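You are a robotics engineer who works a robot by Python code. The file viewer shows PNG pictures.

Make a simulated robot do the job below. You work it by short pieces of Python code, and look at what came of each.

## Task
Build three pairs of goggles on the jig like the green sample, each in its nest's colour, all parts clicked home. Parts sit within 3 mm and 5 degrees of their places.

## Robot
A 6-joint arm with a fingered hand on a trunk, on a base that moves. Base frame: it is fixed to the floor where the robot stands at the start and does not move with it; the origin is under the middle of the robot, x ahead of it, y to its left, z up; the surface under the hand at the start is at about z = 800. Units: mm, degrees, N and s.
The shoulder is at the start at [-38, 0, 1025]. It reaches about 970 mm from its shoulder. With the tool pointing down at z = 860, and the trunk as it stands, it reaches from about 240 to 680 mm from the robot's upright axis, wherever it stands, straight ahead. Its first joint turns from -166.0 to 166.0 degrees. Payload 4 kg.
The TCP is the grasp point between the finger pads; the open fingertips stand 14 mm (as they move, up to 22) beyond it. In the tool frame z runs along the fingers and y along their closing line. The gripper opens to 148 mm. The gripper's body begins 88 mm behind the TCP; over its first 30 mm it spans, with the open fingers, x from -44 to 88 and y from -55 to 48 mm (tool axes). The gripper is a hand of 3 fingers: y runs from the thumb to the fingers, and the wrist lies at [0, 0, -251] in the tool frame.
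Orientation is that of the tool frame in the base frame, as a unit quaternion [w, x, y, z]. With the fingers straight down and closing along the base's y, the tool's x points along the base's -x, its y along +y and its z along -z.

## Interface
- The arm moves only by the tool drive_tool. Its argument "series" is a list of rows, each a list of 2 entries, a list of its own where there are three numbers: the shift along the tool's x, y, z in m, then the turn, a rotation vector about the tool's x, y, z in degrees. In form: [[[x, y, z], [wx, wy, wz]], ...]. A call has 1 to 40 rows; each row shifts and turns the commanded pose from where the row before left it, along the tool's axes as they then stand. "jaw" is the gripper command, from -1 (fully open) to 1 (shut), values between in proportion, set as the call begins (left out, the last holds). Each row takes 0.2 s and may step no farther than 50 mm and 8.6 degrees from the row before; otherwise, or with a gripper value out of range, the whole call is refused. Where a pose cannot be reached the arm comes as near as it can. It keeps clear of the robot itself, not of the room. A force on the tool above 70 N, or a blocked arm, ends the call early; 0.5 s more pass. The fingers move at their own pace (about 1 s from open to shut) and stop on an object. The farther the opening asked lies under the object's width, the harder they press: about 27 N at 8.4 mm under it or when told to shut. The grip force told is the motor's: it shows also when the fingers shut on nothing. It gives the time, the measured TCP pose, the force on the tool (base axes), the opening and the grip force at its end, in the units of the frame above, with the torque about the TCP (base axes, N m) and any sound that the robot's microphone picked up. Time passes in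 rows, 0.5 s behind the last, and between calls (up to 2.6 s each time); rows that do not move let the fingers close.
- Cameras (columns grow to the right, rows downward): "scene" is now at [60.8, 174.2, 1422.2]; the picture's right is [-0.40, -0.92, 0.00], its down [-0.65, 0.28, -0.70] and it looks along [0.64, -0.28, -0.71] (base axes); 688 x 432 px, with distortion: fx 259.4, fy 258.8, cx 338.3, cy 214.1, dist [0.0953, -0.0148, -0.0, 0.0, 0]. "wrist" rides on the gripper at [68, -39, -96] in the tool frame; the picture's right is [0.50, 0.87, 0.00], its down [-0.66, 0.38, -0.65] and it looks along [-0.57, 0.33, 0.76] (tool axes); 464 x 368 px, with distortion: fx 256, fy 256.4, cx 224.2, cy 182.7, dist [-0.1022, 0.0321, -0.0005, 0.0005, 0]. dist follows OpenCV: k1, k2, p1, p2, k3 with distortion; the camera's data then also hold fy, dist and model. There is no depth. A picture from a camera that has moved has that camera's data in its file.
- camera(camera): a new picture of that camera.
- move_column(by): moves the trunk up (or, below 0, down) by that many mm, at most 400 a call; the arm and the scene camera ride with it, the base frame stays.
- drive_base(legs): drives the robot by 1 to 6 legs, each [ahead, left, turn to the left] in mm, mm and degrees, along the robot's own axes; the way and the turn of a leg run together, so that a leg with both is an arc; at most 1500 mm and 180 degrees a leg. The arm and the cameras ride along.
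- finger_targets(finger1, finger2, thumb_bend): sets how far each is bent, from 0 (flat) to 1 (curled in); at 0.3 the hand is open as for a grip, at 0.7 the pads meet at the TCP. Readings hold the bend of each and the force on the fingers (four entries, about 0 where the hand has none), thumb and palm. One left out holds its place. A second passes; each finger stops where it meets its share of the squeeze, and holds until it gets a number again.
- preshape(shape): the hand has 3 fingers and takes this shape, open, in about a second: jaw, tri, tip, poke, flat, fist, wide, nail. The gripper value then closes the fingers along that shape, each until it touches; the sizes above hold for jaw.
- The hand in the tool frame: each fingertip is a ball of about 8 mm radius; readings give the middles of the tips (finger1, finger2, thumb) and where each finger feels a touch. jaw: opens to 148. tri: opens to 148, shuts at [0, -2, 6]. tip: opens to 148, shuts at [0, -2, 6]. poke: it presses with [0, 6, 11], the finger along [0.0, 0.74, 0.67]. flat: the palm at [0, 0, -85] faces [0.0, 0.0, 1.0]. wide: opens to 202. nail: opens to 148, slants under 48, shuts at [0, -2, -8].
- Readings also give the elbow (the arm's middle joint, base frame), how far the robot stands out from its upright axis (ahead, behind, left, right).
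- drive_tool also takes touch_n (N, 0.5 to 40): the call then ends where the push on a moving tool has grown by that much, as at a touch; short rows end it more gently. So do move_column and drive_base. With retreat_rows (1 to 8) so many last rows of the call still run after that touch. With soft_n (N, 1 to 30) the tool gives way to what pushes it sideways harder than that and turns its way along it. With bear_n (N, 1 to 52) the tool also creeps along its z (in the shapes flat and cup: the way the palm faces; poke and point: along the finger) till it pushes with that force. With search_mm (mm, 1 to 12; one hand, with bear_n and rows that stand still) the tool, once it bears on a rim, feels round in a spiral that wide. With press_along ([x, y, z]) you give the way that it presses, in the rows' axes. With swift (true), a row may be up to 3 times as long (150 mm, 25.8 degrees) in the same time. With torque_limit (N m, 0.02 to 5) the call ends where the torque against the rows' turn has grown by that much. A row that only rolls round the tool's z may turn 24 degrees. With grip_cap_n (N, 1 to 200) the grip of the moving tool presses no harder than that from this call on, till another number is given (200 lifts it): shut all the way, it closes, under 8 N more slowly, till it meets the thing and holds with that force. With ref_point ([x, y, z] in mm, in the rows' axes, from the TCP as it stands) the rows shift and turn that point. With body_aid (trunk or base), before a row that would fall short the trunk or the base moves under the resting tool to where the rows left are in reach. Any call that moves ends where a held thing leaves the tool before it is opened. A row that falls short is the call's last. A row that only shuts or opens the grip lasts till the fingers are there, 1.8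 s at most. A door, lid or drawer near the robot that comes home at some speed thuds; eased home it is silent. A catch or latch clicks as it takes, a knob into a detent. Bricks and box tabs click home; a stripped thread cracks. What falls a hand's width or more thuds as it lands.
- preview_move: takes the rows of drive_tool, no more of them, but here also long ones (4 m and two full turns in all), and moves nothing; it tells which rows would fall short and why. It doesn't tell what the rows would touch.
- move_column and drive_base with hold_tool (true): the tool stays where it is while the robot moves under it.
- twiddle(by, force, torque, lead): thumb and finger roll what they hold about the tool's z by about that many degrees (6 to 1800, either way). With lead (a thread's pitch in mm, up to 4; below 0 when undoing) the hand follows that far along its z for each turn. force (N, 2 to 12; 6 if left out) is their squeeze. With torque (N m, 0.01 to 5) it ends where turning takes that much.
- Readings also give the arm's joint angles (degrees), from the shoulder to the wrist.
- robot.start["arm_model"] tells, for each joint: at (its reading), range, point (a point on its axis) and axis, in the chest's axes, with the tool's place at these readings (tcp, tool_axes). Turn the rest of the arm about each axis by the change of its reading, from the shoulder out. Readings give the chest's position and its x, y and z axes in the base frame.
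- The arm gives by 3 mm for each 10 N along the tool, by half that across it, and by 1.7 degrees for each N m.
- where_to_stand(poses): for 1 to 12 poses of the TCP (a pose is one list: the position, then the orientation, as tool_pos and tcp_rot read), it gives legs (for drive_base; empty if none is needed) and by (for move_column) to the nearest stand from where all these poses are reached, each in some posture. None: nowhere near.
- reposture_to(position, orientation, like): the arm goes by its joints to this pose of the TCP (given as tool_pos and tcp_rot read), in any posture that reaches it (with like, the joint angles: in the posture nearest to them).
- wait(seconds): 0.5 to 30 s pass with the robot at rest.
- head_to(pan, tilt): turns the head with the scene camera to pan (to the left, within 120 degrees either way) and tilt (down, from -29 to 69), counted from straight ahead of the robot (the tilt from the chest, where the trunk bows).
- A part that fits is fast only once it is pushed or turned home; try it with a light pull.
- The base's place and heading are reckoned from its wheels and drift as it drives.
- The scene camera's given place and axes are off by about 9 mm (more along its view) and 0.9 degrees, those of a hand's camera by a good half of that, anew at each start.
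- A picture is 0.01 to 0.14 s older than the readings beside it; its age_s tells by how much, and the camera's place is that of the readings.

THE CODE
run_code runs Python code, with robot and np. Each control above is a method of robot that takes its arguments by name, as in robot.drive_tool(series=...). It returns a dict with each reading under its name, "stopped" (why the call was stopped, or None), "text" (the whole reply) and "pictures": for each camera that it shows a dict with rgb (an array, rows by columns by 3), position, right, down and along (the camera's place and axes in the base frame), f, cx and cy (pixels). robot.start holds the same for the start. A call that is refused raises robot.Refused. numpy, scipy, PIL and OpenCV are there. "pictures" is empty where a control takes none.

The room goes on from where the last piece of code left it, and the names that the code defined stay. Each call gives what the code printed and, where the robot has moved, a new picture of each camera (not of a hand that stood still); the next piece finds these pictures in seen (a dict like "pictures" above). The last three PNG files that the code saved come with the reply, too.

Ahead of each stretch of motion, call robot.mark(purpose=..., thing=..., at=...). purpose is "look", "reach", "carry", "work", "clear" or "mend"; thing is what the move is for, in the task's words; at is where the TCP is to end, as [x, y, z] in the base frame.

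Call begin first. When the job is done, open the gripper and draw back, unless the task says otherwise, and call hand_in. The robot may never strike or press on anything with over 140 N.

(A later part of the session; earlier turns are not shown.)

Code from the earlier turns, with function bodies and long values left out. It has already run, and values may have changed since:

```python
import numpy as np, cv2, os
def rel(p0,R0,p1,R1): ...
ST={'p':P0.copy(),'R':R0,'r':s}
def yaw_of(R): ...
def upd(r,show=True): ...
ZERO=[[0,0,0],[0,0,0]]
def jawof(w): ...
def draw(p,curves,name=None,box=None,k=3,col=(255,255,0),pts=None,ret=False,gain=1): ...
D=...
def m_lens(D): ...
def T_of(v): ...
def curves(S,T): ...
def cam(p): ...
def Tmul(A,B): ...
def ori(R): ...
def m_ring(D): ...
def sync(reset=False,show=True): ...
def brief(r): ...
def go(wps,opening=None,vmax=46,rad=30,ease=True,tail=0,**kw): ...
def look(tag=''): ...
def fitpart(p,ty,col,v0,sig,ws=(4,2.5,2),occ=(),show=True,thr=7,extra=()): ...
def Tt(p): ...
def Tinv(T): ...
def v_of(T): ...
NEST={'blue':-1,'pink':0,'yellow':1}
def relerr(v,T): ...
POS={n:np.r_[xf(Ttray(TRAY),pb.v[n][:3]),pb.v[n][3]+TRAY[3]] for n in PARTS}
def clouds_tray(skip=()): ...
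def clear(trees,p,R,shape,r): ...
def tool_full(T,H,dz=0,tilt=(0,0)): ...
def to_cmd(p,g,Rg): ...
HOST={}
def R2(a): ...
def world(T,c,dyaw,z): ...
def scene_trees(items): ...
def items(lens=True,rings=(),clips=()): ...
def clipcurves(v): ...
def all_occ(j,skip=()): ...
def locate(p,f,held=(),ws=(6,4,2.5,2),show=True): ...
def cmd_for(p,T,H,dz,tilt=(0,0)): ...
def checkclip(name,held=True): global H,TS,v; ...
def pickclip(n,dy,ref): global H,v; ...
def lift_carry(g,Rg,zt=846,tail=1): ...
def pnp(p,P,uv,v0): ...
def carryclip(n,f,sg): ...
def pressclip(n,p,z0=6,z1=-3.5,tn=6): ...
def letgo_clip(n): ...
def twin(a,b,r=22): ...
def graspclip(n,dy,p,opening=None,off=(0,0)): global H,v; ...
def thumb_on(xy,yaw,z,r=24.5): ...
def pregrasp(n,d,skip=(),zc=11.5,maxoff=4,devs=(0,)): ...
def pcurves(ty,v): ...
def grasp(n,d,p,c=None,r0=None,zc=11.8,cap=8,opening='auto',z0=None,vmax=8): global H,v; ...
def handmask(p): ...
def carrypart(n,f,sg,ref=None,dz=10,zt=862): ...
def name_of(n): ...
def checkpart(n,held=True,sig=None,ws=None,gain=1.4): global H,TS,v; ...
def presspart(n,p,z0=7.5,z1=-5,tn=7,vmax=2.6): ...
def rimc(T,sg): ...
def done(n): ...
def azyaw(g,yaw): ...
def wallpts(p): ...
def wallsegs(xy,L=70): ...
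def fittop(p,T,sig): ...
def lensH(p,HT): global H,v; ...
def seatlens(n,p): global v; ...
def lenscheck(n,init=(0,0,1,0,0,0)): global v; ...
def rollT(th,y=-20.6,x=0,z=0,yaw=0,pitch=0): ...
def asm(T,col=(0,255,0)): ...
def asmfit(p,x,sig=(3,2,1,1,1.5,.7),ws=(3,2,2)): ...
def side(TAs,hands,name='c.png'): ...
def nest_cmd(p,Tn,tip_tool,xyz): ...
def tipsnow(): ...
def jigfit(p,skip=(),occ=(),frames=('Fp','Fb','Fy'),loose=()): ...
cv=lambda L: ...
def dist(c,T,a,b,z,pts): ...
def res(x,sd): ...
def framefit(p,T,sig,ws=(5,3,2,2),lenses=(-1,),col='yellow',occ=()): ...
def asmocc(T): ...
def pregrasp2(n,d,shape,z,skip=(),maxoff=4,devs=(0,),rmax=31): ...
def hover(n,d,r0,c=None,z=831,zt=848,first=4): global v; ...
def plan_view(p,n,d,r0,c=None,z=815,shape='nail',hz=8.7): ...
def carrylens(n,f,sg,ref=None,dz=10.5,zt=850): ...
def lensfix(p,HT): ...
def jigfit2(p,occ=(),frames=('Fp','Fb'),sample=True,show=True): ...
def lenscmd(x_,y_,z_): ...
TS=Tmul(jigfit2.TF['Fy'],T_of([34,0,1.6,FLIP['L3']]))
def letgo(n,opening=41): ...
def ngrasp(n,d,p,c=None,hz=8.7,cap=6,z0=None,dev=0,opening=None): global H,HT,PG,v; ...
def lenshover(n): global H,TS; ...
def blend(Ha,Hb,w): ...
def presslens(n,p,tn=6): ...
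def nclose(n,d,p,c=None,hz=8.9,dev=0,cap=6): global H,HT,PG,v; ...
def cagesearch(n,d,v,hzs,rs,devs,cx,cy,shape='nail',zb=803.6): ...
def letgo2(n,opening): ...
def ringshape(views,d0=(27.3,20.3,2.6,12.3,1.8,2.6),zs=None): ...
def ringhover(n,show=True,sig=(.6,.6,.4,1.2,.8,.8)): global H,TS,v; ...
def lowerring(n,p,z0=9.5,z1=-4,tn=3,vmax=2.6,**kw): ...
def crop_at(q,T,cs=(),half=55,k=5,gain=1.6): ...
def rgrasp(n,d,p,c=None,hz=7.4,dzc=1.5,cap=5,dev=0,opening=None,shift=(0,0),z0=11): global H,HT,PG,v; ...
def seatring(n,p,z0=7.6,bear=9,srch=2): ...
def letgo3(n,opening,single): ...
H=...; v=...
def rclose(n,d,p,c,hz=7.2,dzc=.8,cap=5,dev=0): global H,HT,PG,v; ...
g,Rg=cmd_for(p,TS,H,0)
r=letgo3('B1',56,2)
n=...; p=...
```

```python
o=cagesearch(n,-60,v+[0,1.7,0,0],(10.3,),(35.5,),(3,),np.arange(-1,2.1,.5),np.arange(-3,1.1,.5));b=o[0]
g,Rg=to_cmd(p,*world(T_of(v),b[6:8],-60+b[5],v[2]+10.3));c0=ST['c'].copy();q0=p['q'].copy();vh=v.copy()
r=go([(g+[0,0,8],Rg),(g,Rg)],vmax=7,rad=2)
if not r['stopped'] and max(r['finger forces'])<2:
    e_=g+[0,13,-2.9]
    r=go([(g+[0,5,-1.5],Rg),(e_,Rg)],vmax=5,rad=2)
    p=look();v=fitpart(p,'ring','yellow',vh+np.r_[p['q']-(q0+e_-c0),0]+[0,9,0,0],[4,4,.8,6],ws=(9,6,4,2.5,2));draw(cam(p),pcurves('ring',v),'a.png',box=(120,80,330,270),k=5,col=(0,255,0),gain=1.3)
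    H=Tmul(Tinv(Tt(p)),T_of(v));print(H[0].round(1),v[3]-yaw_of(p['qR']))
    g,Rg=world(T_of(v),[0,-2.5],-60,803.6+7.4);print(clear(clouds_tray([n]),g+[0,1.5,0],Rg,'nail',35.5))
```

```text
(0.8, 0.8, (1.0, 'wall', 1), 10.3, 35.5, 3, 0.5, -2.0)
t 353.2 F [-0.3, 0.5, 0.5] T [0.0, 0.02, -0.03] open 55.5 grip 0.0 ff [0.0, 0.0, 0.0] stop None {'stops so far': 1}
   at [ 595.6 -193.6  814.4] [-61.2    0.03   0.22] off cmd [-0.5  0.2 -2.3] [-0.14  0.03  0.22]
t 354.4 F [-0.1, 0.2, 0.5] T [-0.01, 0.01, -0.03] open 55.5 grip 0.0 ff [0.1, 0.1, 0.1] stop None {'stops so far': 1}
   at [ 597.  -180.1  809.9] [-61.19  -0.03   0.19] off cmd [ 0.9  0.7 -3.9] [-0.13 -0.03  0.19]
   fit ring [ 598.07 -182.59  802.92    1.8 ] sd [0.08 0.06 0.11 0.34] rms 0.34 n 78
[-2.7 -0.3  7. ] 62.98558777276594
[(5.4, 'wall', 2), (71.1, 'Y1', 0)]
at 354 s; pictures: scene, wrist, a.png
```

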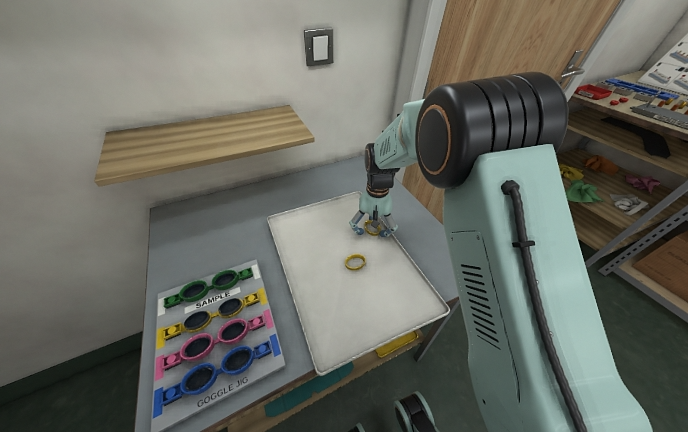

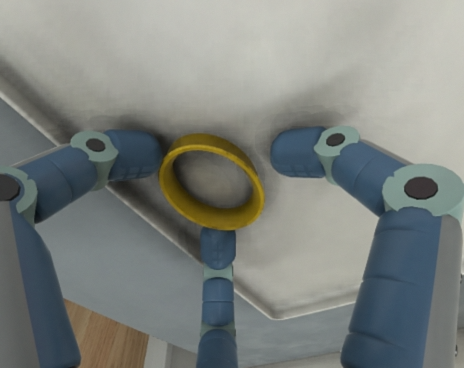

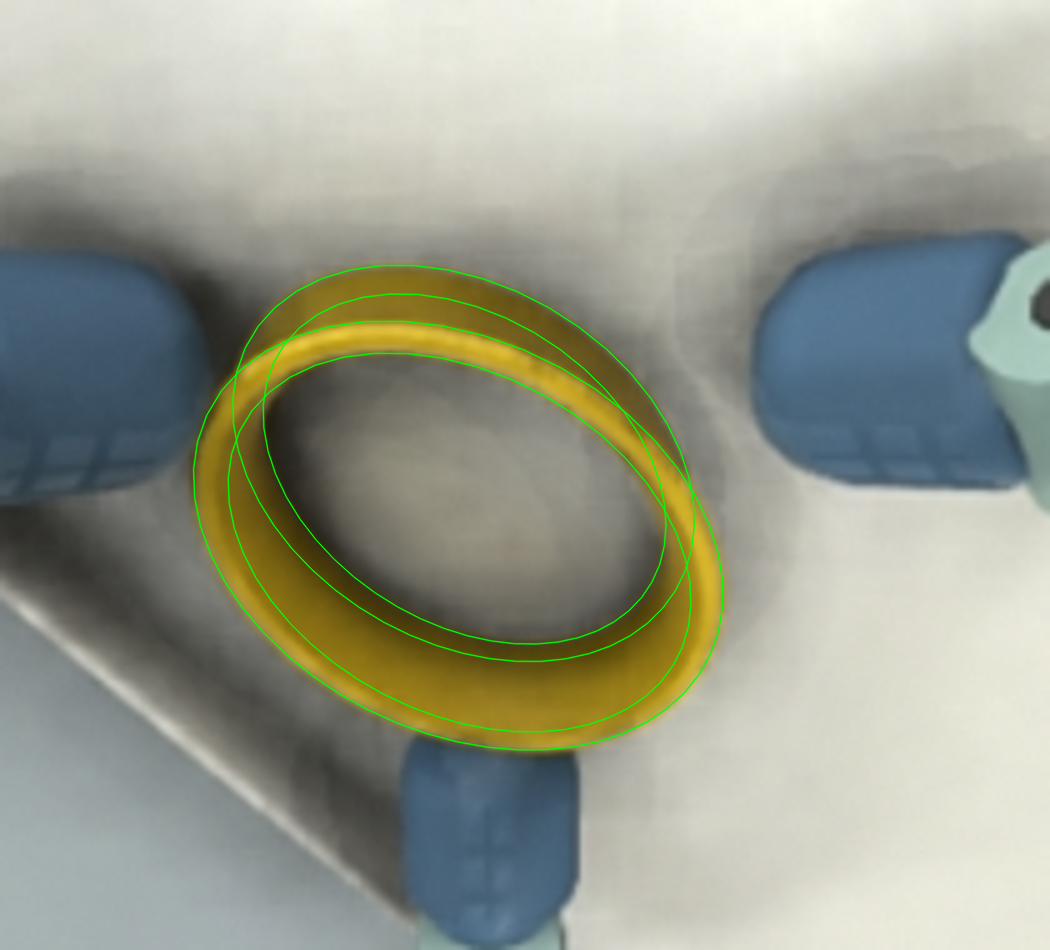

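```python
ok=rclose(n,-60,p,[0,-2.6],hz=7.3,dzc=.7);print(ok)
def jigclear(n,rings):
    g,Rg=tool_full(TS,H,0);tr=scene_trees(items(True,rings,[(c,s_) for c in NEST for s_ in(-1,1)]));tr.pop('l%s%d'%(HOST[n][0][1],HOST[n][1]))
    rr=np.hypot(*np.array(ST['r']['fingertips'])[:,:2].T);print('   clearance seated',clear(tr,g,Rg,'nail',rr),'open',clear(tr,g+[0,0,1],Rg,'nail',35))
if ok:
    r=carrylens(n,'Fy',-1,ref=-149,dz=11.5,zt=854)
    if not r['stopped']: p,e=ringhover(n,sig=(1.5,1.5,1,2,2,2));jigclear(n,[(c,s_) for c in('pink','blue') for s_ in(-1,1)])
```

```text
t 355.5 F [0.1, 0.5, 0.4] T [0.02, 0.02, 0.01] open 55.5 grip 0.1 ff [0.0, 0.0, 0.1] stop None {'stops so far': 1}
   at [ 596.3 -184.3  811.9] [-58.07  -0.06   0.23] off cmd [-1.   1.6 -2.2] [ 0.01 -0.06  0.23]
   fit ring [ 596.93 -182.18  803.96    2.43] sd [0.08 0.05 0.11 0.31] rms 0.33 n 82
   before [1.4 1.7 7.9]
t 356.8 F [2.2, 1.0, 2.2] T [0.01, 0.03, -0.01] open 45.9 grip 5.2 ff [4.3, 3.7, 2.0] stop None {'mean force': [0.71, 0.53, 1.73], 'touch': [[21.3, 10.3, -5.0], [-20.1, 14.0, -3.8], [1.6, -26.3, -3.4]], 'stops so far': 1}
   at [ 596.7 -184.   812.1] [-58.11  -0.05   0.25] off cmd [-0.6  1.9 -0.7] [-0.03 -0.05  0.25]
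   fit ring [ 597.13 -182.21  803.54    3.09   -0.01   -0.82] sd [0.14 0.09 0.18 0.52 0.32 0.2 ] rms 0.21 n 65
   in hand [1.27 1.33 8.55] angles [61.21 -0.26 -0.86]
   tips [[24.9, 13.3, -8.7], [-25.1, 14.2, -9.6], [0.2, -31.0, -6.8]]
True
   yaw -60 -> -150
t 360.5 F [0.5, 0.5, 0.3] T [0.01, 0.03, 0.01] open 43.9 grip 4.6 ff [4.5, 1.8, 4.0] stop None {'touch': [[22.5, 10.8, -1.5], [-19.7, 11.7, -2.4], [4.3, -26.4, -0.4]], 'stops so far': 1}
   at [500.5 311.4 838.1] [-150.09    0.09    1.15] off cmd [-2.7  1.3 -1.9] [-0.08 -0.16  0.29]
   jig [446.31 274.97 812.2  -88.84  -0.09   0.11] {'Fp': [0.1, -0.1, 0.0], 'Fb': [0.07, -0.31, -0.13], 'Fy': [-0.04, -0.27, 0.04]} 0.31 227
   fit ring [502.67 312.46 828.29 -88.45  -0.41   1.  ] sd [0.15 0.19 0.28 0.71 0.33 0.32] rms 0.19 n 50
   in hand [2.26 0.32 9.82] angles [61.64 -0.53 -0.15]
   part in its place: along -2.33 across -2.39 up 8.40 yaw 0.35 tilt -0.3 0.9
   clearance seated [(5.6, 'sample', 0), (7.1, 'cy-1', 2), (8.9, 'Fy', 1)] open [(4.5, 'sample', 0), (5.2, 'cy-1', 2), (9.6, 'Fy', 2)]
at 361 s; pictures: scene, wrist, c.png, a.png
```

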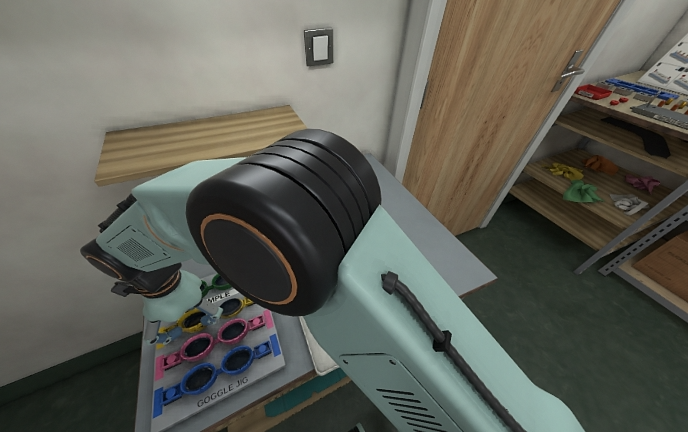

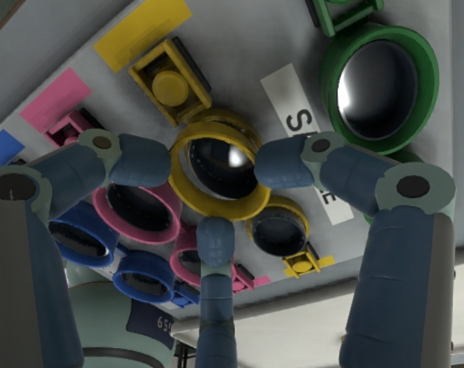

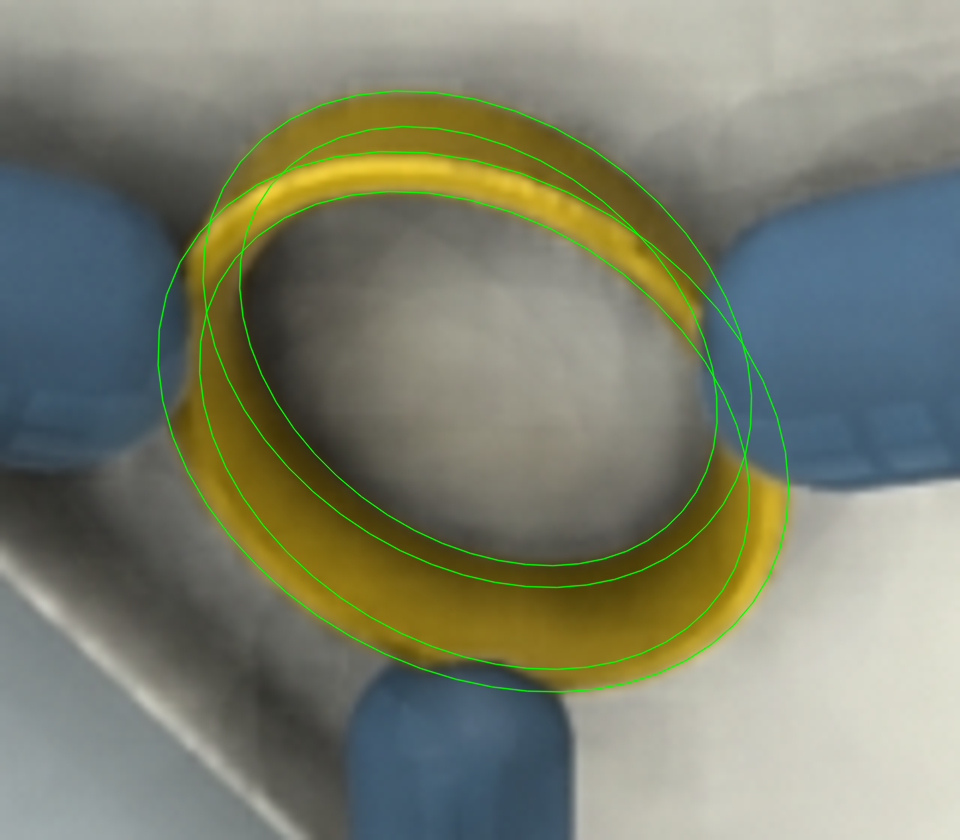

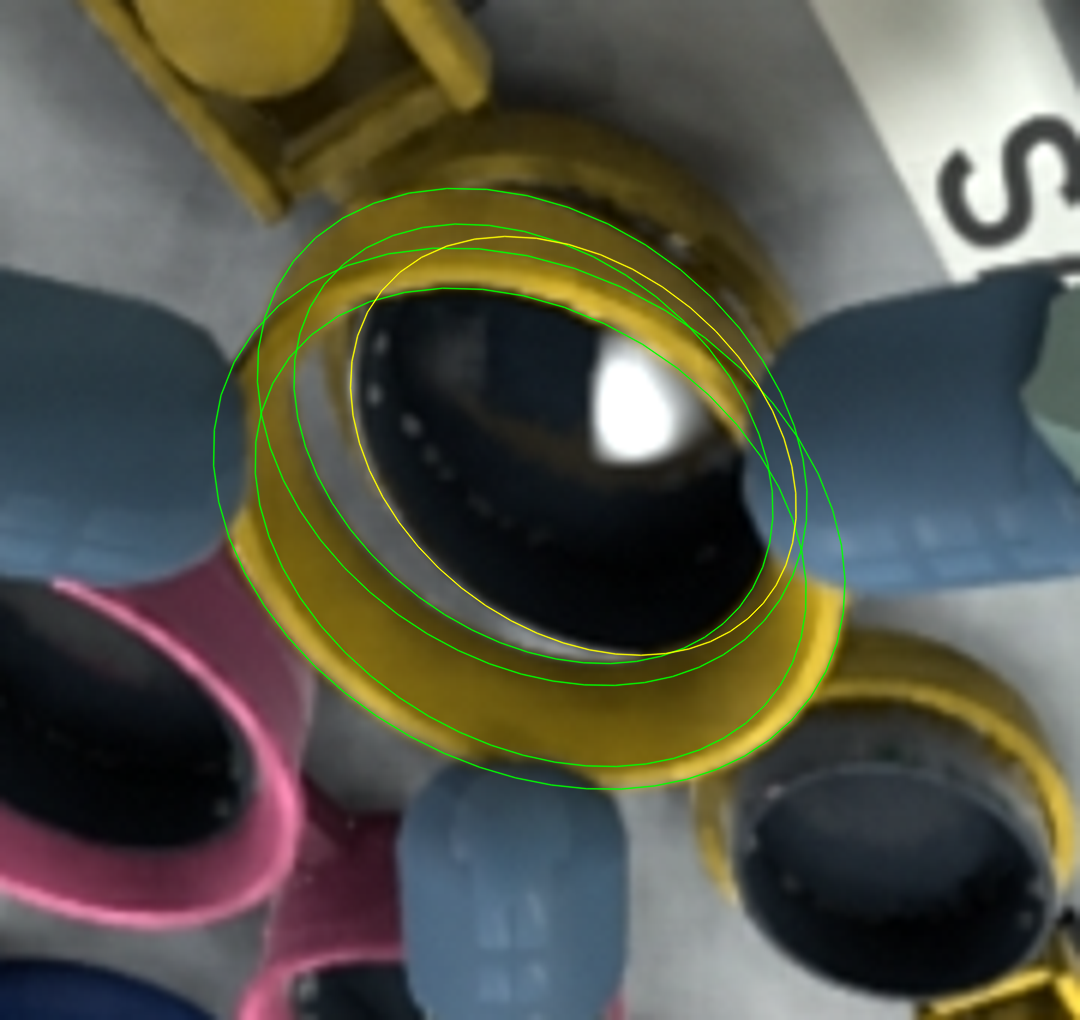

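```python
r=seatring(n,p,z0=8.0)
p,e=ringhover(n,sig=(1.5,1.5,1.5,2,2.5,2.5));print(ST['r']['fingertips'])
```

```text
t 361.2 F [-0.7, 0.4, 0.8] T [0.02, -0.01, 0.01] open 43.9 grip 5.1 ff [4.4, 1.9, 3.9] stop None {'touch': [[21.6, 10.3, -1.3], [-19.4, 12.2, -2.4], [3.3, -25.8, -0.3]], 'stops so far': 1}
   at [504.7 308.5 839.3] [-150.13    0.74    0.01] off cmd [-1.   0.5 -0.3] [0.22 0.14 0.03]
t 363.4 F [-0.7, -0.7, 1.0] T [-0.03, 0.02, 0.0] open 43.9 grip 4.7 ff [5.5, 2.5, 4.6] stop stopped in row 3: it sank and bears again, or is held from two sides; the commanded pose is now the measured one {'mean force': [-0.48, -0.52, 3.94], 'touch': [[21.9, 10.0, -3.1], [-19.6, 12.0, -3.0], [2.8, -25.5, -2.0]], 'the tool went since the first touch': [0.0, -0.2, -1.1], 'heard': 'snap', 'stops so far': 1}
   at [504.7 308.8 830.1] [-150.12    0.95    0.17] off cmd [0. 0. 0.] [0. 0. 0.]
HEARD snap
   jig [447.24 274.49 812.78 -88.89  -0.01   0.03] {'Fp': [-0.16, -0.3, 0.01], 'Fb': [0.15, -0.24, -0.06], 'Fy': [0.19, 0.24, 0.05]} 0.3 206
   fit ring [506.54 309.41 820.54 -88.84   0.31  -0.58] sd [0.39 0.53 0.66 1.46 0.91 0.62] rms 0.14 n 22
   in hand [1.8  0.32 9.56] angles [61.29 -0.64 -0.73]
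   part in its place: along 0.04 across -0.02 up 0.06 yaw 0.00 tilt 0.3 -0.6
[[24.1, 13.1, -7.8], [-24.7, 12.8, -7.7], [0.2, -31.0, -6.8]]
at 363 s; pictures: scene, wrist, a.png
```

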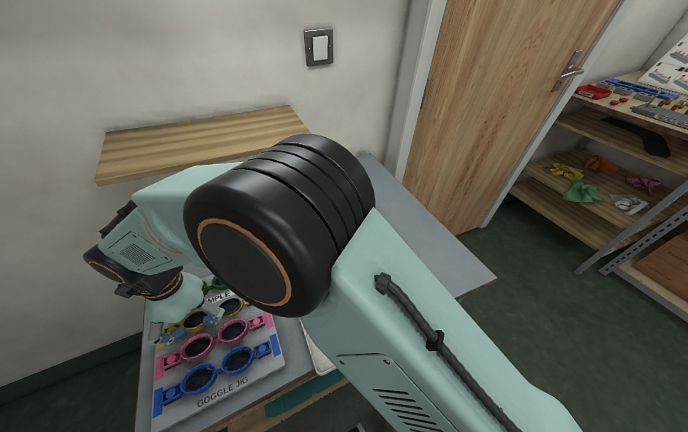

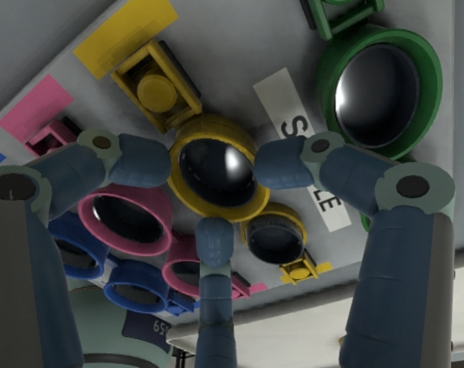

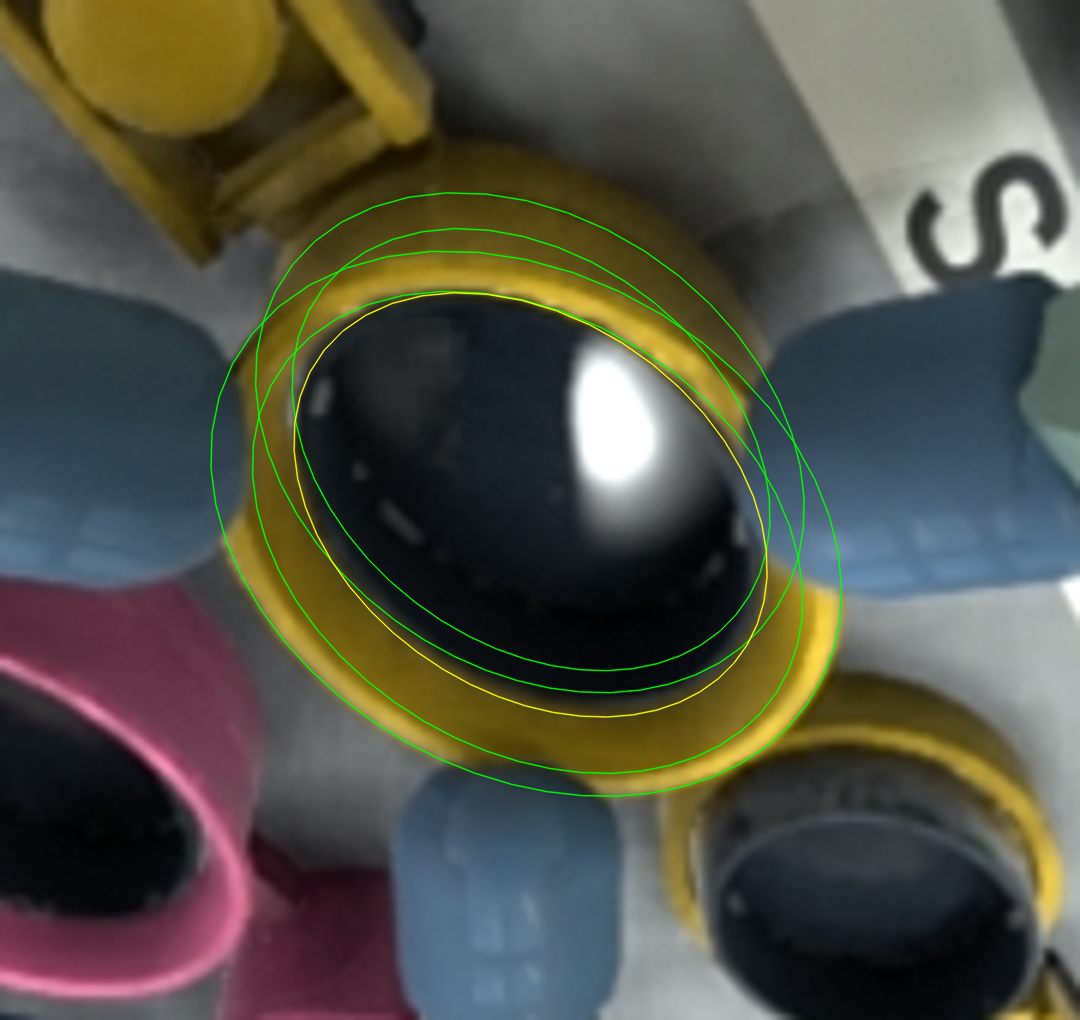

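```python
r=letgo2('Y2',50)
if max(r['finger forces'])<1:
    n='Y1';POS[n]=np.array([504.8,-79,803.4,-90.]);p=hover(n,-60,36,z=831,zt=853,first=6)
```

```text
t 364.6 F [0.8, 0.9, 0.5] T [0.01, 0.0, 0.01] open 47.4 grip 0.0 ff [0.0, 0.2, 0.2] stop None {'stops so far': 1}
   at [503.5 309.5 828.2] [-150.1     1.02    0.13] off cmd [-1.2  0.7 -2.2] [ 0.02  0.07 -0.04]
   yaw -150 -> -150
t 367.6 F [0.4, -0.9, -0.2] T [-0.01, 0.01, 0.03] open 55.7 grip 0.1 ff [0.0, 0.1, 0.1] stop None {'stops so far': 1}
   at [500.1 -79.7 828.7] [-150.09   -0.16    0.25] off cmd [-1.9 -0.7 -2.3] [-0.09 -0.16  0.25]
   fit ring [504.5  -82.21 802.09 -91.37] sd [0.06 0.08 0.14 0.35] rms 0.22 n 78
   tips [[31.0, 18.5, -2.6], [-32.1, 17.6, -3.3], [0.2, -35.8, -3.8]]
at 368 s; pictures: scene, wrist, a.png
```

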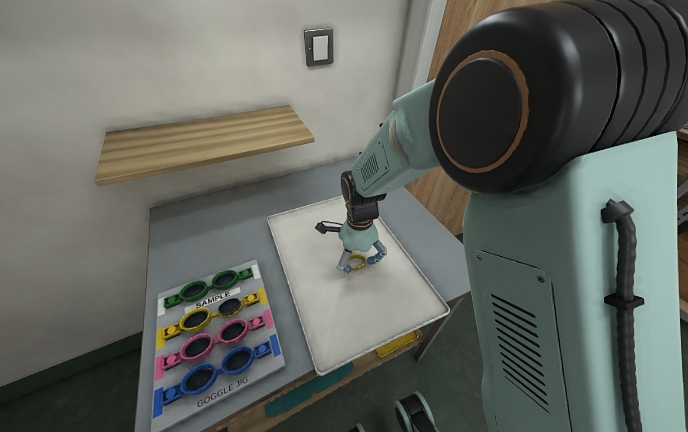

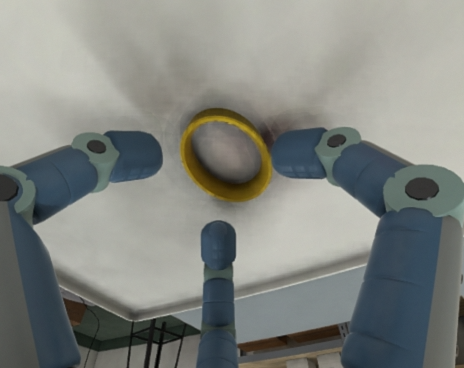

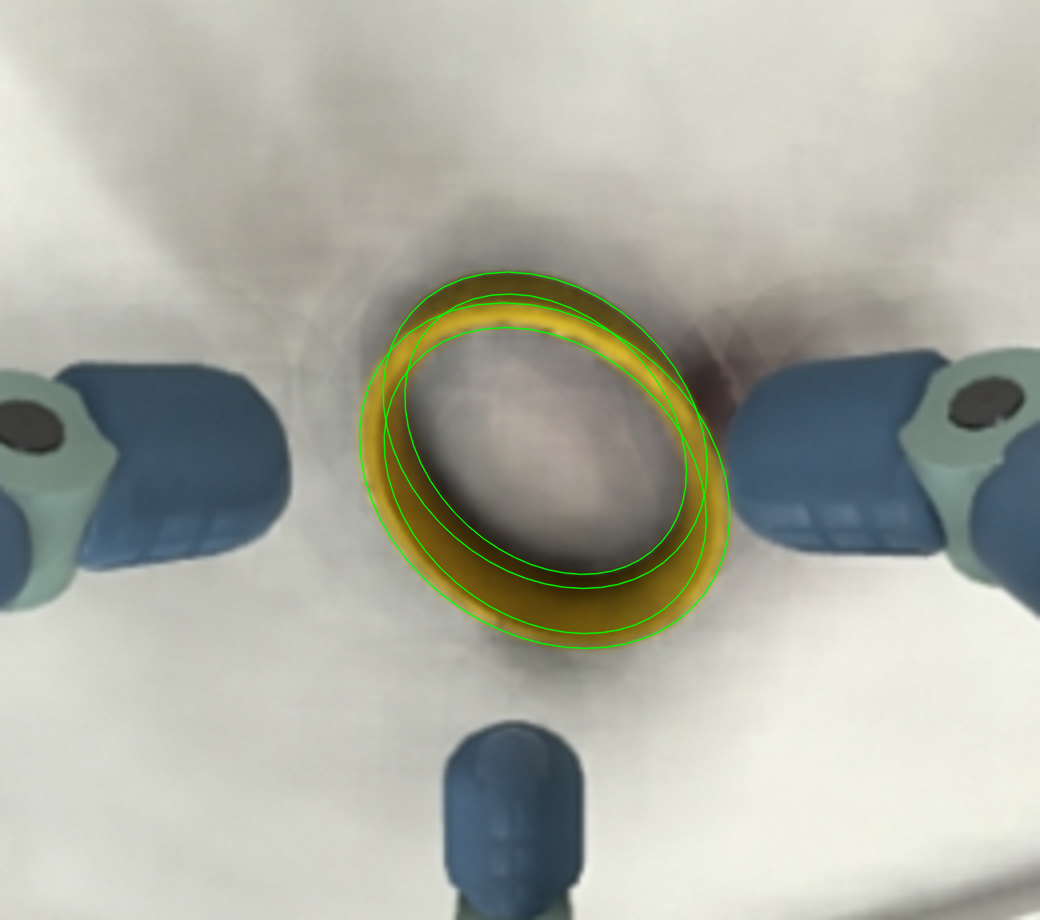

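```python
ok=rgrasp(n,-60,p,c=[0,-2.4],hz=7.3,dzc=.7);print(ok)
if ok:
    r=carrylens(n,'Fy',1,ref=-149,dz=12,zt=854)
    if not r['stopped']: p,e=ringhover(n,sig=(1.5,1.5,1,2,2,2));jigclear(n,[(c,s_) for c in('pink','blue') for s_ in(-1,1)]+[('yellow',-1)])
```

```text
t 369.0 F [-0.3, 0.7, -1.0] T [0.0, 0.01, 0.0] open 55.7 grip 0.0 ff [0.1, 0.0, 0.1] stop None {'stops so far': 1}
   at [504.  -80.4 809.1] [-151.08   -0.25    0.21] off cmd [ 0.   1.  -2.5] [ 0.2  -0.25  0.21]
   fit ring [505.34 -80.42 803.63 -92.88] sd [0.06 0.08 0.12 0.36] rms 0.38 n 61
   before [1.2 0.7 5.5]
t 370.4 F [0.1, -0.4, -0.3] T [-0.01, -0.02, -0.01] open 47.1 grip 5.0 ff [4.8, 4.0, 3.0] stop None {'mean force': [-0.17, 0.02, -0.21], 'touch': [[22.3, 12.0, -8.1], [-19.9, 13.3, -8.7], [2.0, -26.8, -9.4]], 'stops so far': 1}
   at [504.1 -80.4 809.3] [-151.08   -0.22    0.21] off cmd [ 0.1  1.  -2.4] [ 0.2  -0.22  0.21]
   fit ring [505.56 -80.56 805.83 -92.81  -1.06  -1.47] sd [0.1  0.14 0.17 0.48 0.27 0.21] rms 0.20 n 63
   in hand [1.24 0.89 3.47] angles [58.28 -0.83 -1.67]
   tips [[25.7, 15.0, -7.8], [-27.0, 14.6, -8.4], [0.2, -31.5, -8.0]]
True
   yaw -150 -> -147
t 373.4 F [0.9, -0.7, 0.6] T [0.0, 0.0, -0.05] open 46.8 grip 4.9 ff [4.7, 4.0, 2.7] stop None {'touch': [[22.0, 10.8, -8.4], [-20.2, 13.9, -10.2], [1.4, -26.1, -9.5]], 'stops so far': 1}
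   at [502.7 243.1 834.2] [-147.09    0.75    1.7 ] off cmd [-2.2  1.4 -1.2] [-0.04 -0.05  0.01]
   jig [446.52 273.52 812.49 -88.85  -0.03   0.06] {'Fp': [0.1, -0.1, 0.0], 'Fb': [0.05, -0.37, -0.13], 'Fy': [0.18, -0.43, 0.11]} 0.44 110
   fit ring [504.78 243.91 831.55 -89.37   0.37   0.67] sd [0.13 0.17 0.24 0.64 0.31 0.3 ] rms 0.22 n 47
   in hand [2.08 0.47 2.72] angles [57.74 -0.4  -1.02]
   part in its place: along -3.43 across -1.75 up 11.42 yaw -0.62 tilt 0.4 0.6
   clearance seated [(-1.7, 'sample', 0), (0.0, 'cy1', 1), (4.0, 'Fy', 1)] open [(-1.4, 'sample', 0), (-0.5, 'cy1', 1), (4.2, 'Fy', 2)]
at 373 s; pictures: scene, wrist, c.png, a.png
```

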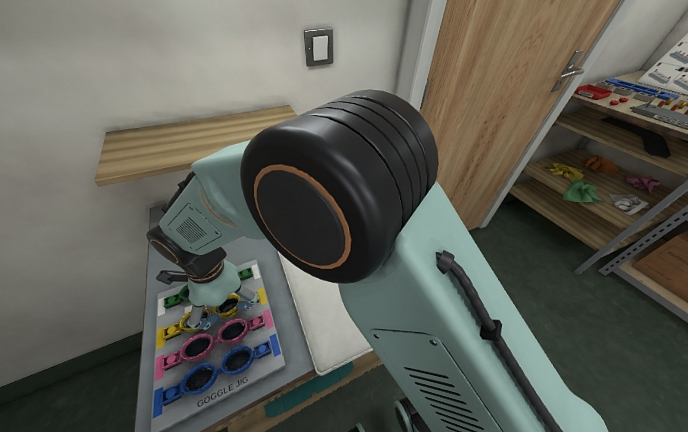

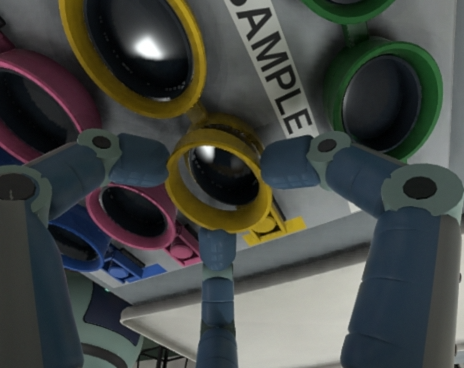

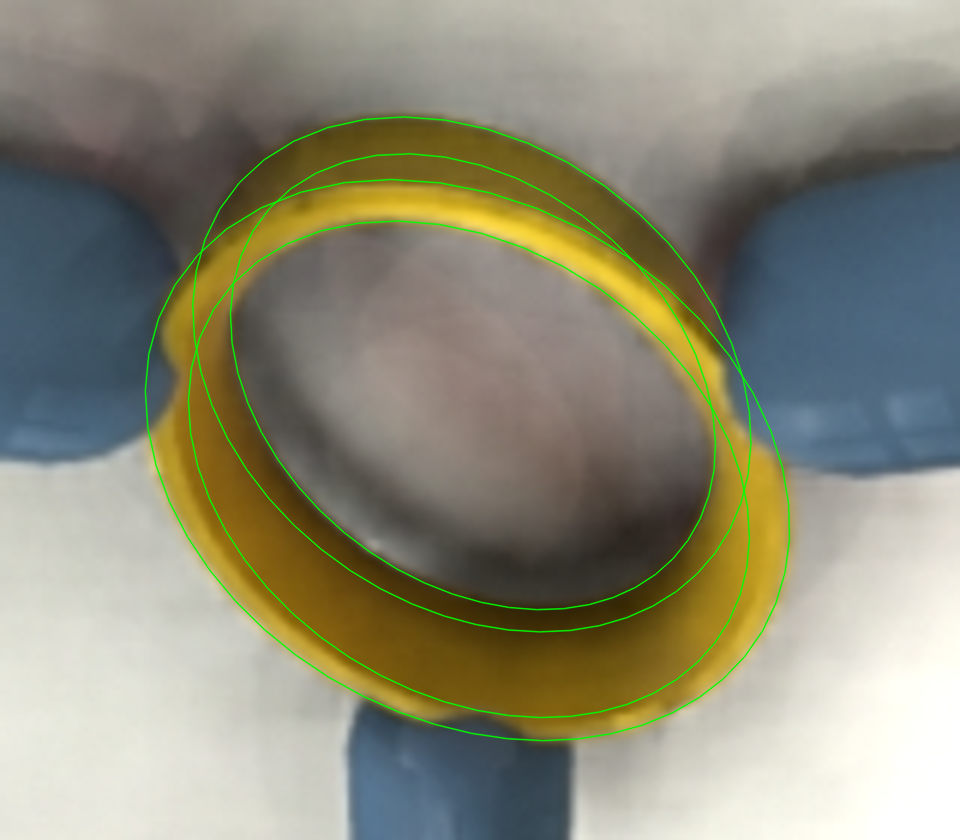

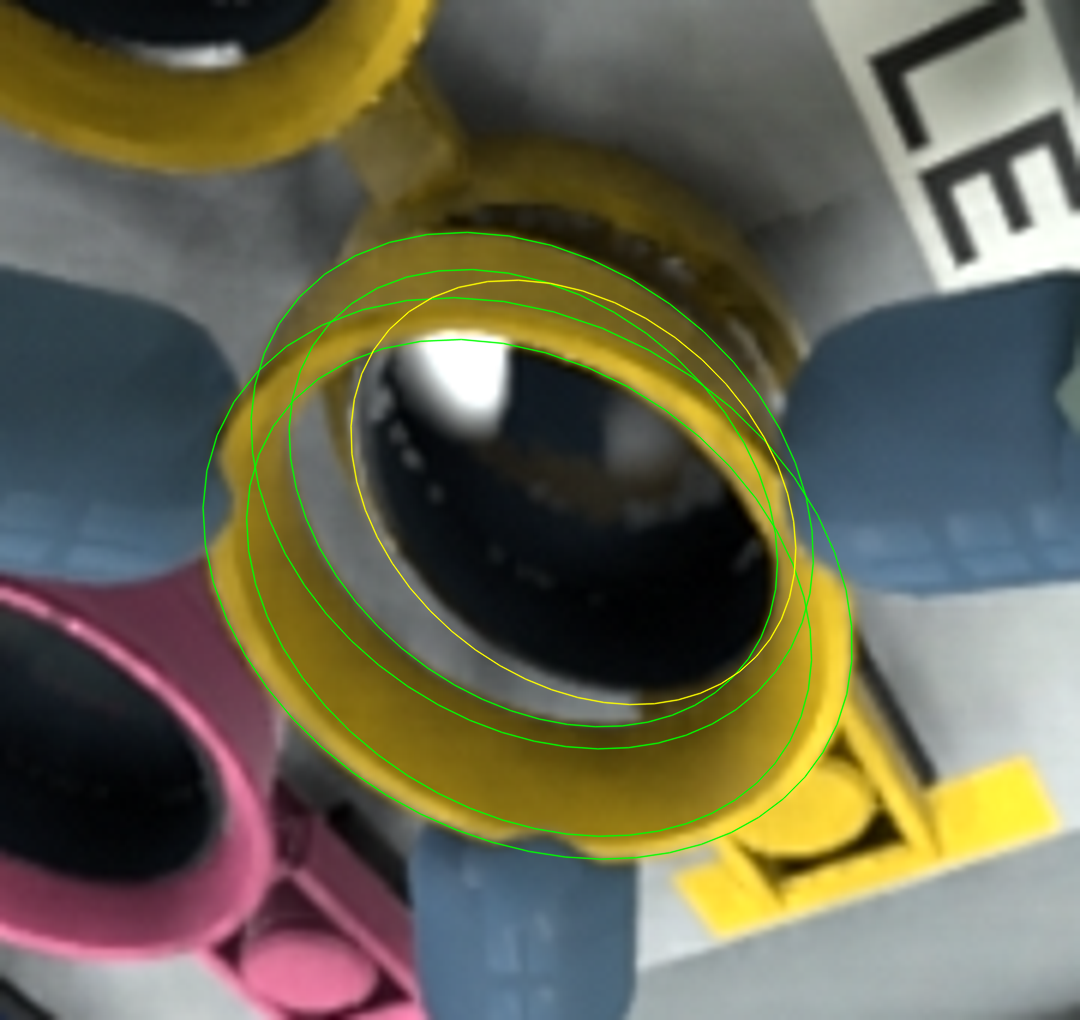

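```python
g,Rg=cmd_for(p,TS,H,0);robot.mark(purpose='carry',thing=name_of(n),at=list(g+[0,0,3]))
r=go([(g+[0,0,8.3],Rg)],vmax=3,ease=False)
p,e=ringhover(n,sig=(1,1,.7,1.5,1.5,1.5))
```

```text
t 374.1 F [-0.4, -0.9, -0.4] T [0.0, 0.01, -0.02] open 46.8 grip 4.9 ff [4.9, 4.1, 2.7] stop None {'touch': [[21.7, 11.1, -9.1], [-19.7, 14.2, -10.1], [2.2, -26.9, -8.9]], 'stops so far': 1}
   at [506.  239.6 831.5] [-146.62    0.46    1.37] off cmd [-0.7  1.3 -0.8] [-0.18  0.06  0.29]
   jig [446.08 274.19 812.6  -88.89  -0.09   0.1 ] {'Fp': [-0.0, -0.25, -0.02], 'Fb': [0.1, -0.92, -0.22], 'Fy': [0.0, -0.3, 0.0]} 0.3 107
   fit ring [508.34 240.68 829.14 -88.87   0.65   0.12] sd [0.14 0.2  0.26 0.75 0.41 0.33] rms 0.25 n 38
   in hand [2.46 0.43 2.38] angles [57.77  0.17 -1.24]
   part in its place: along 0.68 across 2.11 up 9.00 yaw 0.02 tilt 0.7 0.0
at 374 s; pictures: scene, wrist, a.png
```

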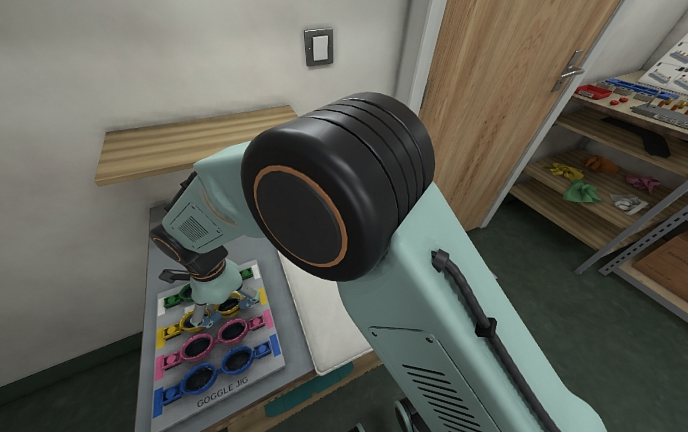

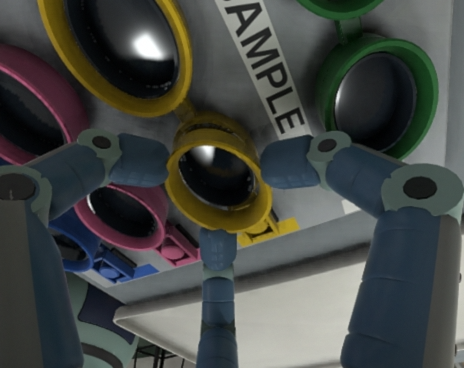

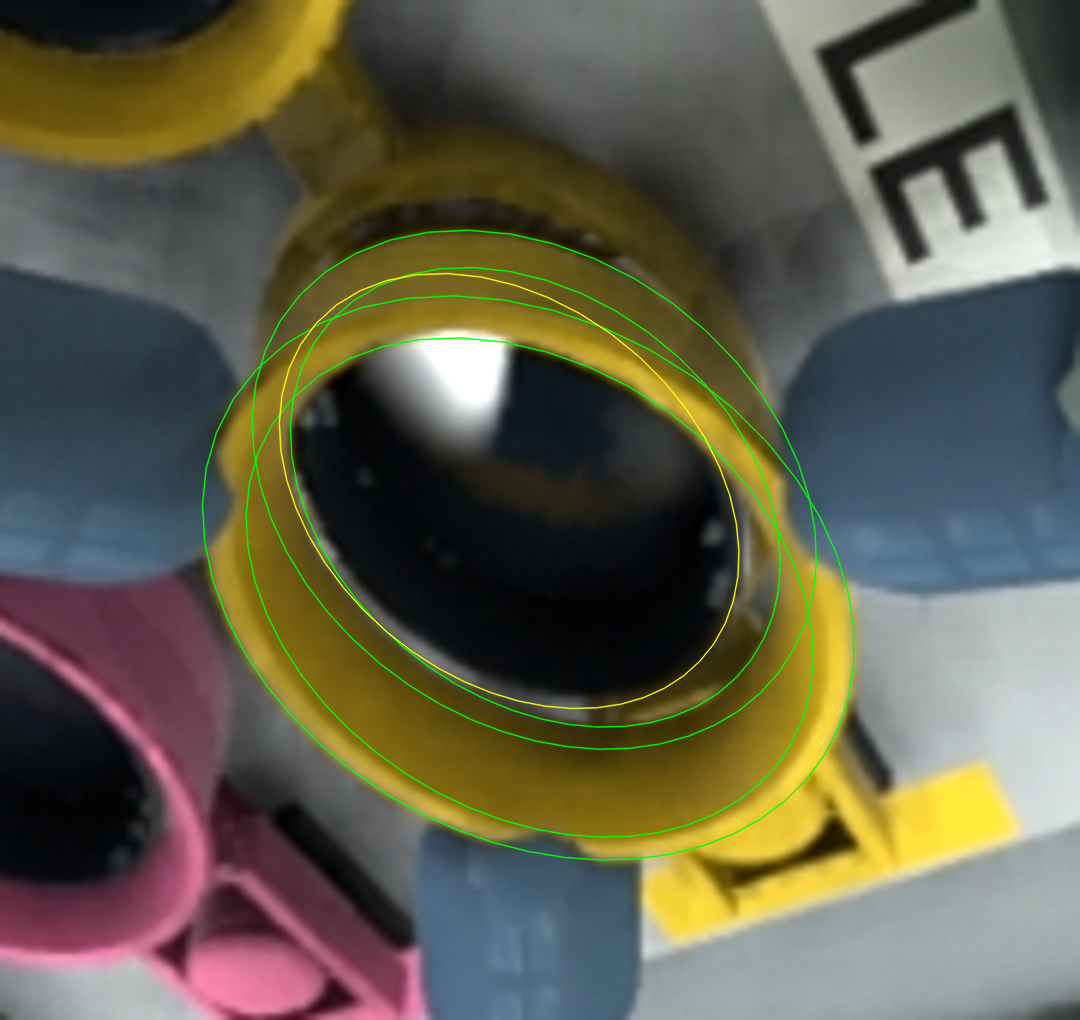

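```python
Tl=Tmul(TS,T_of([0,0,-7.2,0]));vl=fitpart(p,'lens','dark',v_of(Tl)[:4],[2,2,.01,.2],ws=(4,3,2),occ=[(m_ring(D),T_of(v))],thr=4)
print(relerr(vl,Tl));TS2=Tmul(T_of(vl),T_of([0,0,7.2,0]));relerr(v,TS2)
draw(cam(p),curves(m_lens(D),T_of(vl))[1:],'a.png',box=(160,120,280,230),k=8,gain=1.8)
```

```text
fit lens [506.49 240.64 812.94 -88.8 ] sd [0.1  0.1  0.01 0.2 ] rms 0.57 n 24
   part in its place: along 0.71 across 0.28 up 0.00 yaw 0.09 tilt 0.1 -0.1
[ 0.70677686  0.27617611  0.00115257  0.09206043  0.09364095 -0.09634785]
   part in its place: along 0.00 across 1.86 up 8.99 yaw -0.07 tilt 0.7 0.1
at 374 s; pictures: a.png
```

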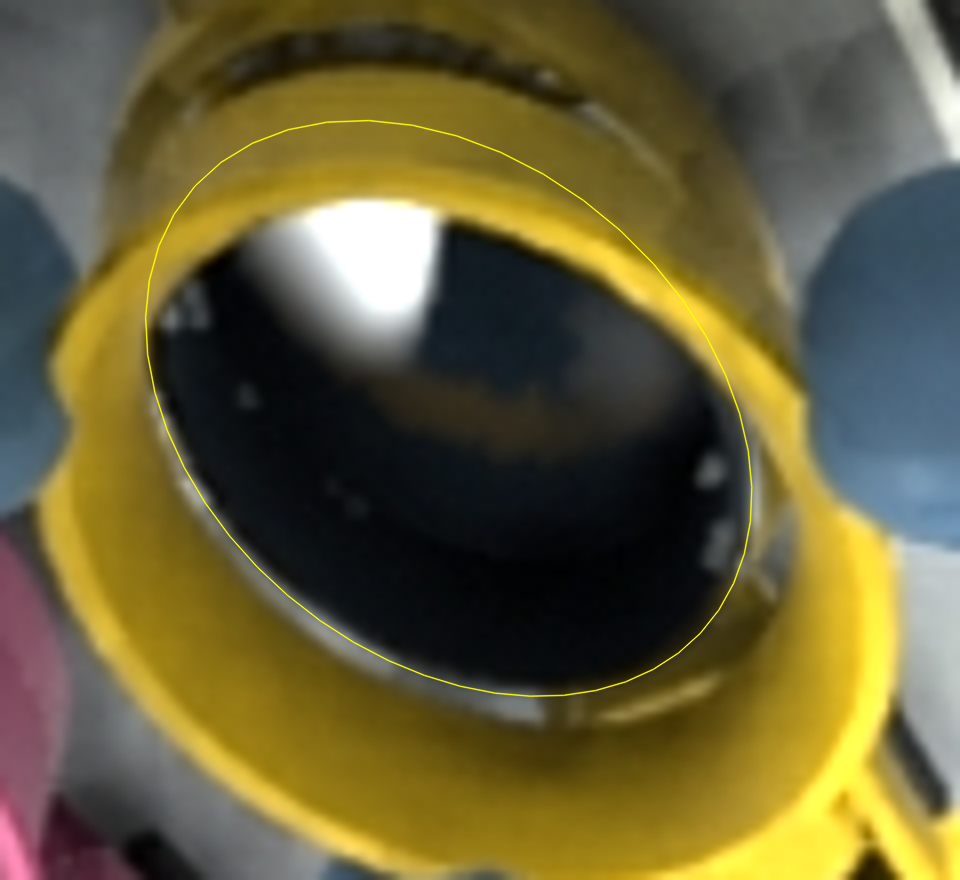

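```python
TS=TS2;g,Rg=cmd_for(p,TS,H,0);g=g+[.25,0,0]
r=go([(g+[0,0,8.3],Rg),(g+[0,0,3.2],Rg)],vmax=2,ease=False,rad=.5,touch_n=3)
p,e=ringhover(n,sig=(1,1,.7,1.5,1.5,1.5))
```

```text
t 375.3 F [0.6, -0.4, -0.7] T [0.02, -0.02, -0.01] open 46.7 grip 4.7 ff [4.9, 4.1, 2.7] stop None {'touch': [[21.8, 10.8, -8.4], [-20.0, 14.4, -10.0], [2.6, -25.9, -9.1]], 'stops so far': 1}
   at [505.7 239.1 825.1] [-146.59   -0.08    1.08] off cmd [ 0.5  0.8 -1.4] [-0.21  0.18  0.13]
   jig [447.14 273.75 811.93 -88.92  -0.03   0.07] {'Fp': [-0.03, -0.29, -0.01], 'Fb': [0.14, -0.76, -0.19], 'Fy': [0.0, -0.3, 0.0]} 0.33 114
   fit ring [507.88 240.14 822.89 -88.74   0.03  -0.38] sd [0.23 0.35 0.39 1.   0.63 0.5 ] rms 0.23 n 24
   in hand [2.39 0.4  2.27] angles [57.86  0.09 -1.46]
   part in its place: along 0.73 across 0.62 up 3.34 yaw 0.18 tilt 0.1 -0.5
at 375 s; pictures: scene, wrist, a.png
```

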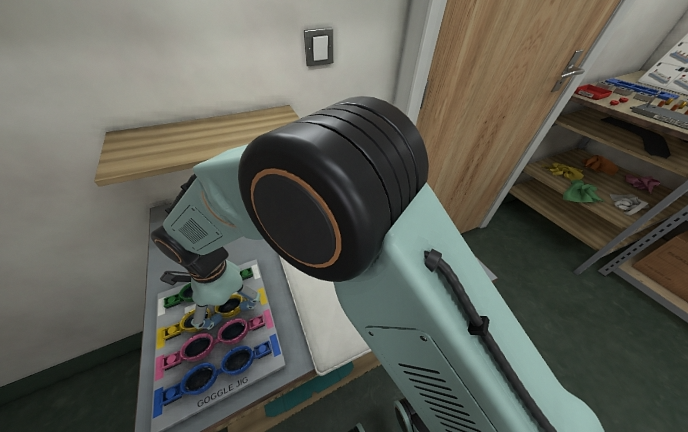

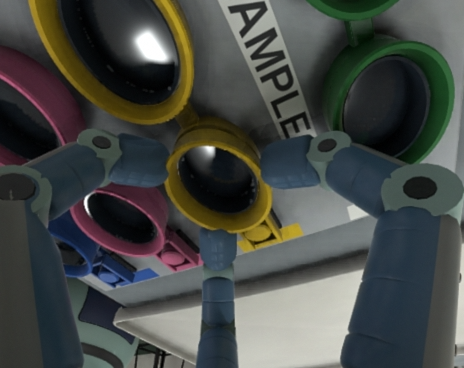

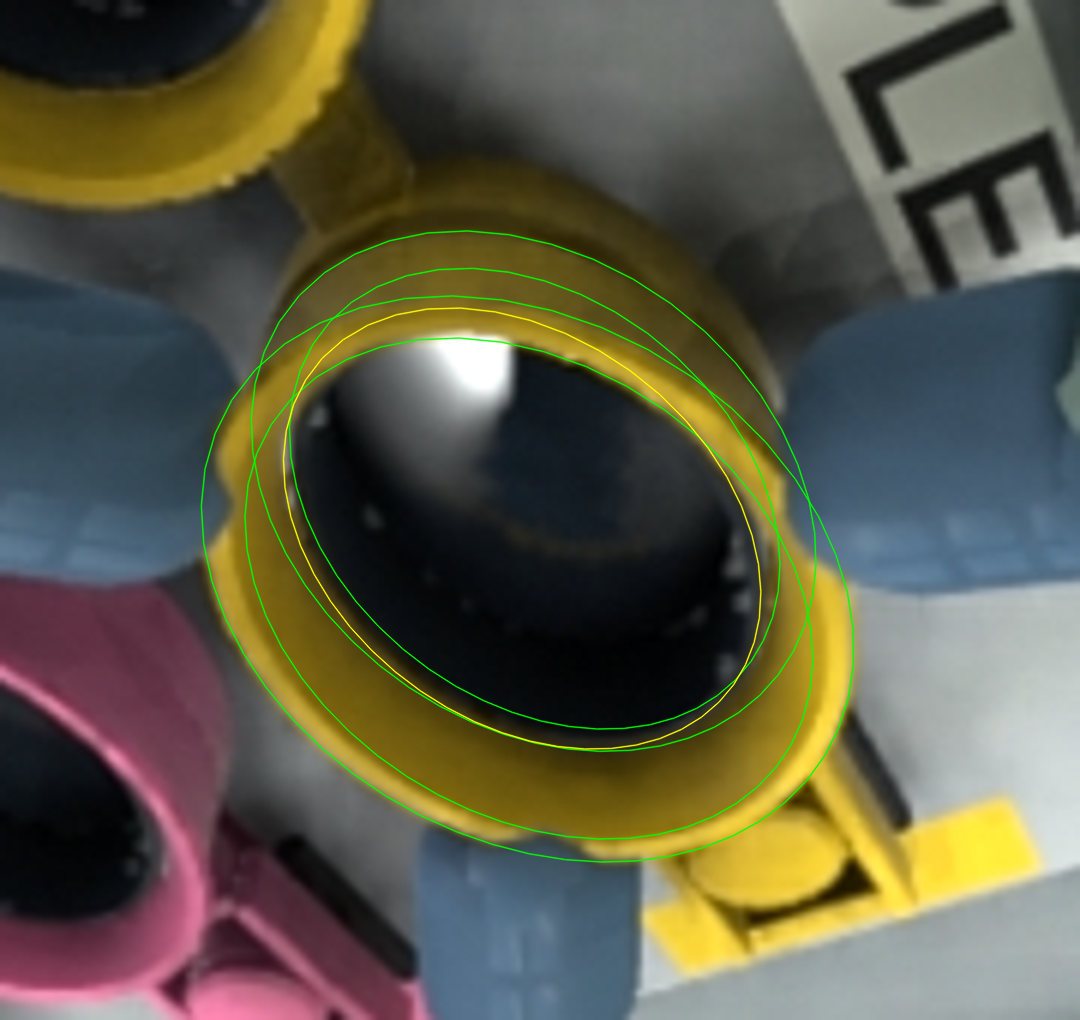

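```python
robot.mark(purpose='work',thing=name_of(n),at=list(ST['q']+[0,0,3]))
c=ST['c']+[0,0,4.3];r=robot.drive_tool(series=[ZERO,ZERO,rel(ST['c'],ST['cR'],c,ST['cR'])],jaw=jawof(53),grip_cap_n=200);upd(r,False);brief(r);ST['c']=c;sync(bool(r['stopped']))
H=(H[0]+[0,0,6.5],H[1]);p,e=ringhover(n,sig=(1.5,1.5,2,2,2.5,2.5));print(ST['r']['fingertips'])
```

```text
t 376.9 F [-0.1, -0.2, -0.1] T [0.02, 0.02, 0.02] open 52.5 grip 0.0 ff [0.1, 0.0, 0.1] stop None {'stops so far': 1}
   at [505.3 239.5 830.1] [-146.58   -0.13    1.09] off cmd [ 0.1  1.2 -0.8] [-0.2   0.13  0.14]
   jig [446.98 274.4  811.88 -88.9   -0.08   0.05] {'Fp': [-0.21, -0.24, -0.04], 'Fb': [0.15, -0.83, -0.19], 'Fy': [0.0, -0.3, 0.0]} 0.36 120
   fit ring [507.75 240.57 821.11 -88.46   0.65  -0.6 ] sd [0.37 0.52 0.65 1.49 0.97 0.61] rms 0.19 n 33
   in hand [2.55 0.64 8.96] angles [58.12  0.75 -1.69]
   part in its place: along 0.98 across 0.63 up 1.65 yaw 0.43 tilt 0.7 -0.6
[[30.1, 16.6, -4.6], [-30.4, 17.2, -4.7], [0.3, -33.5, -4.4]]
at 377 s; pictures: scene, wrist, a.png
```

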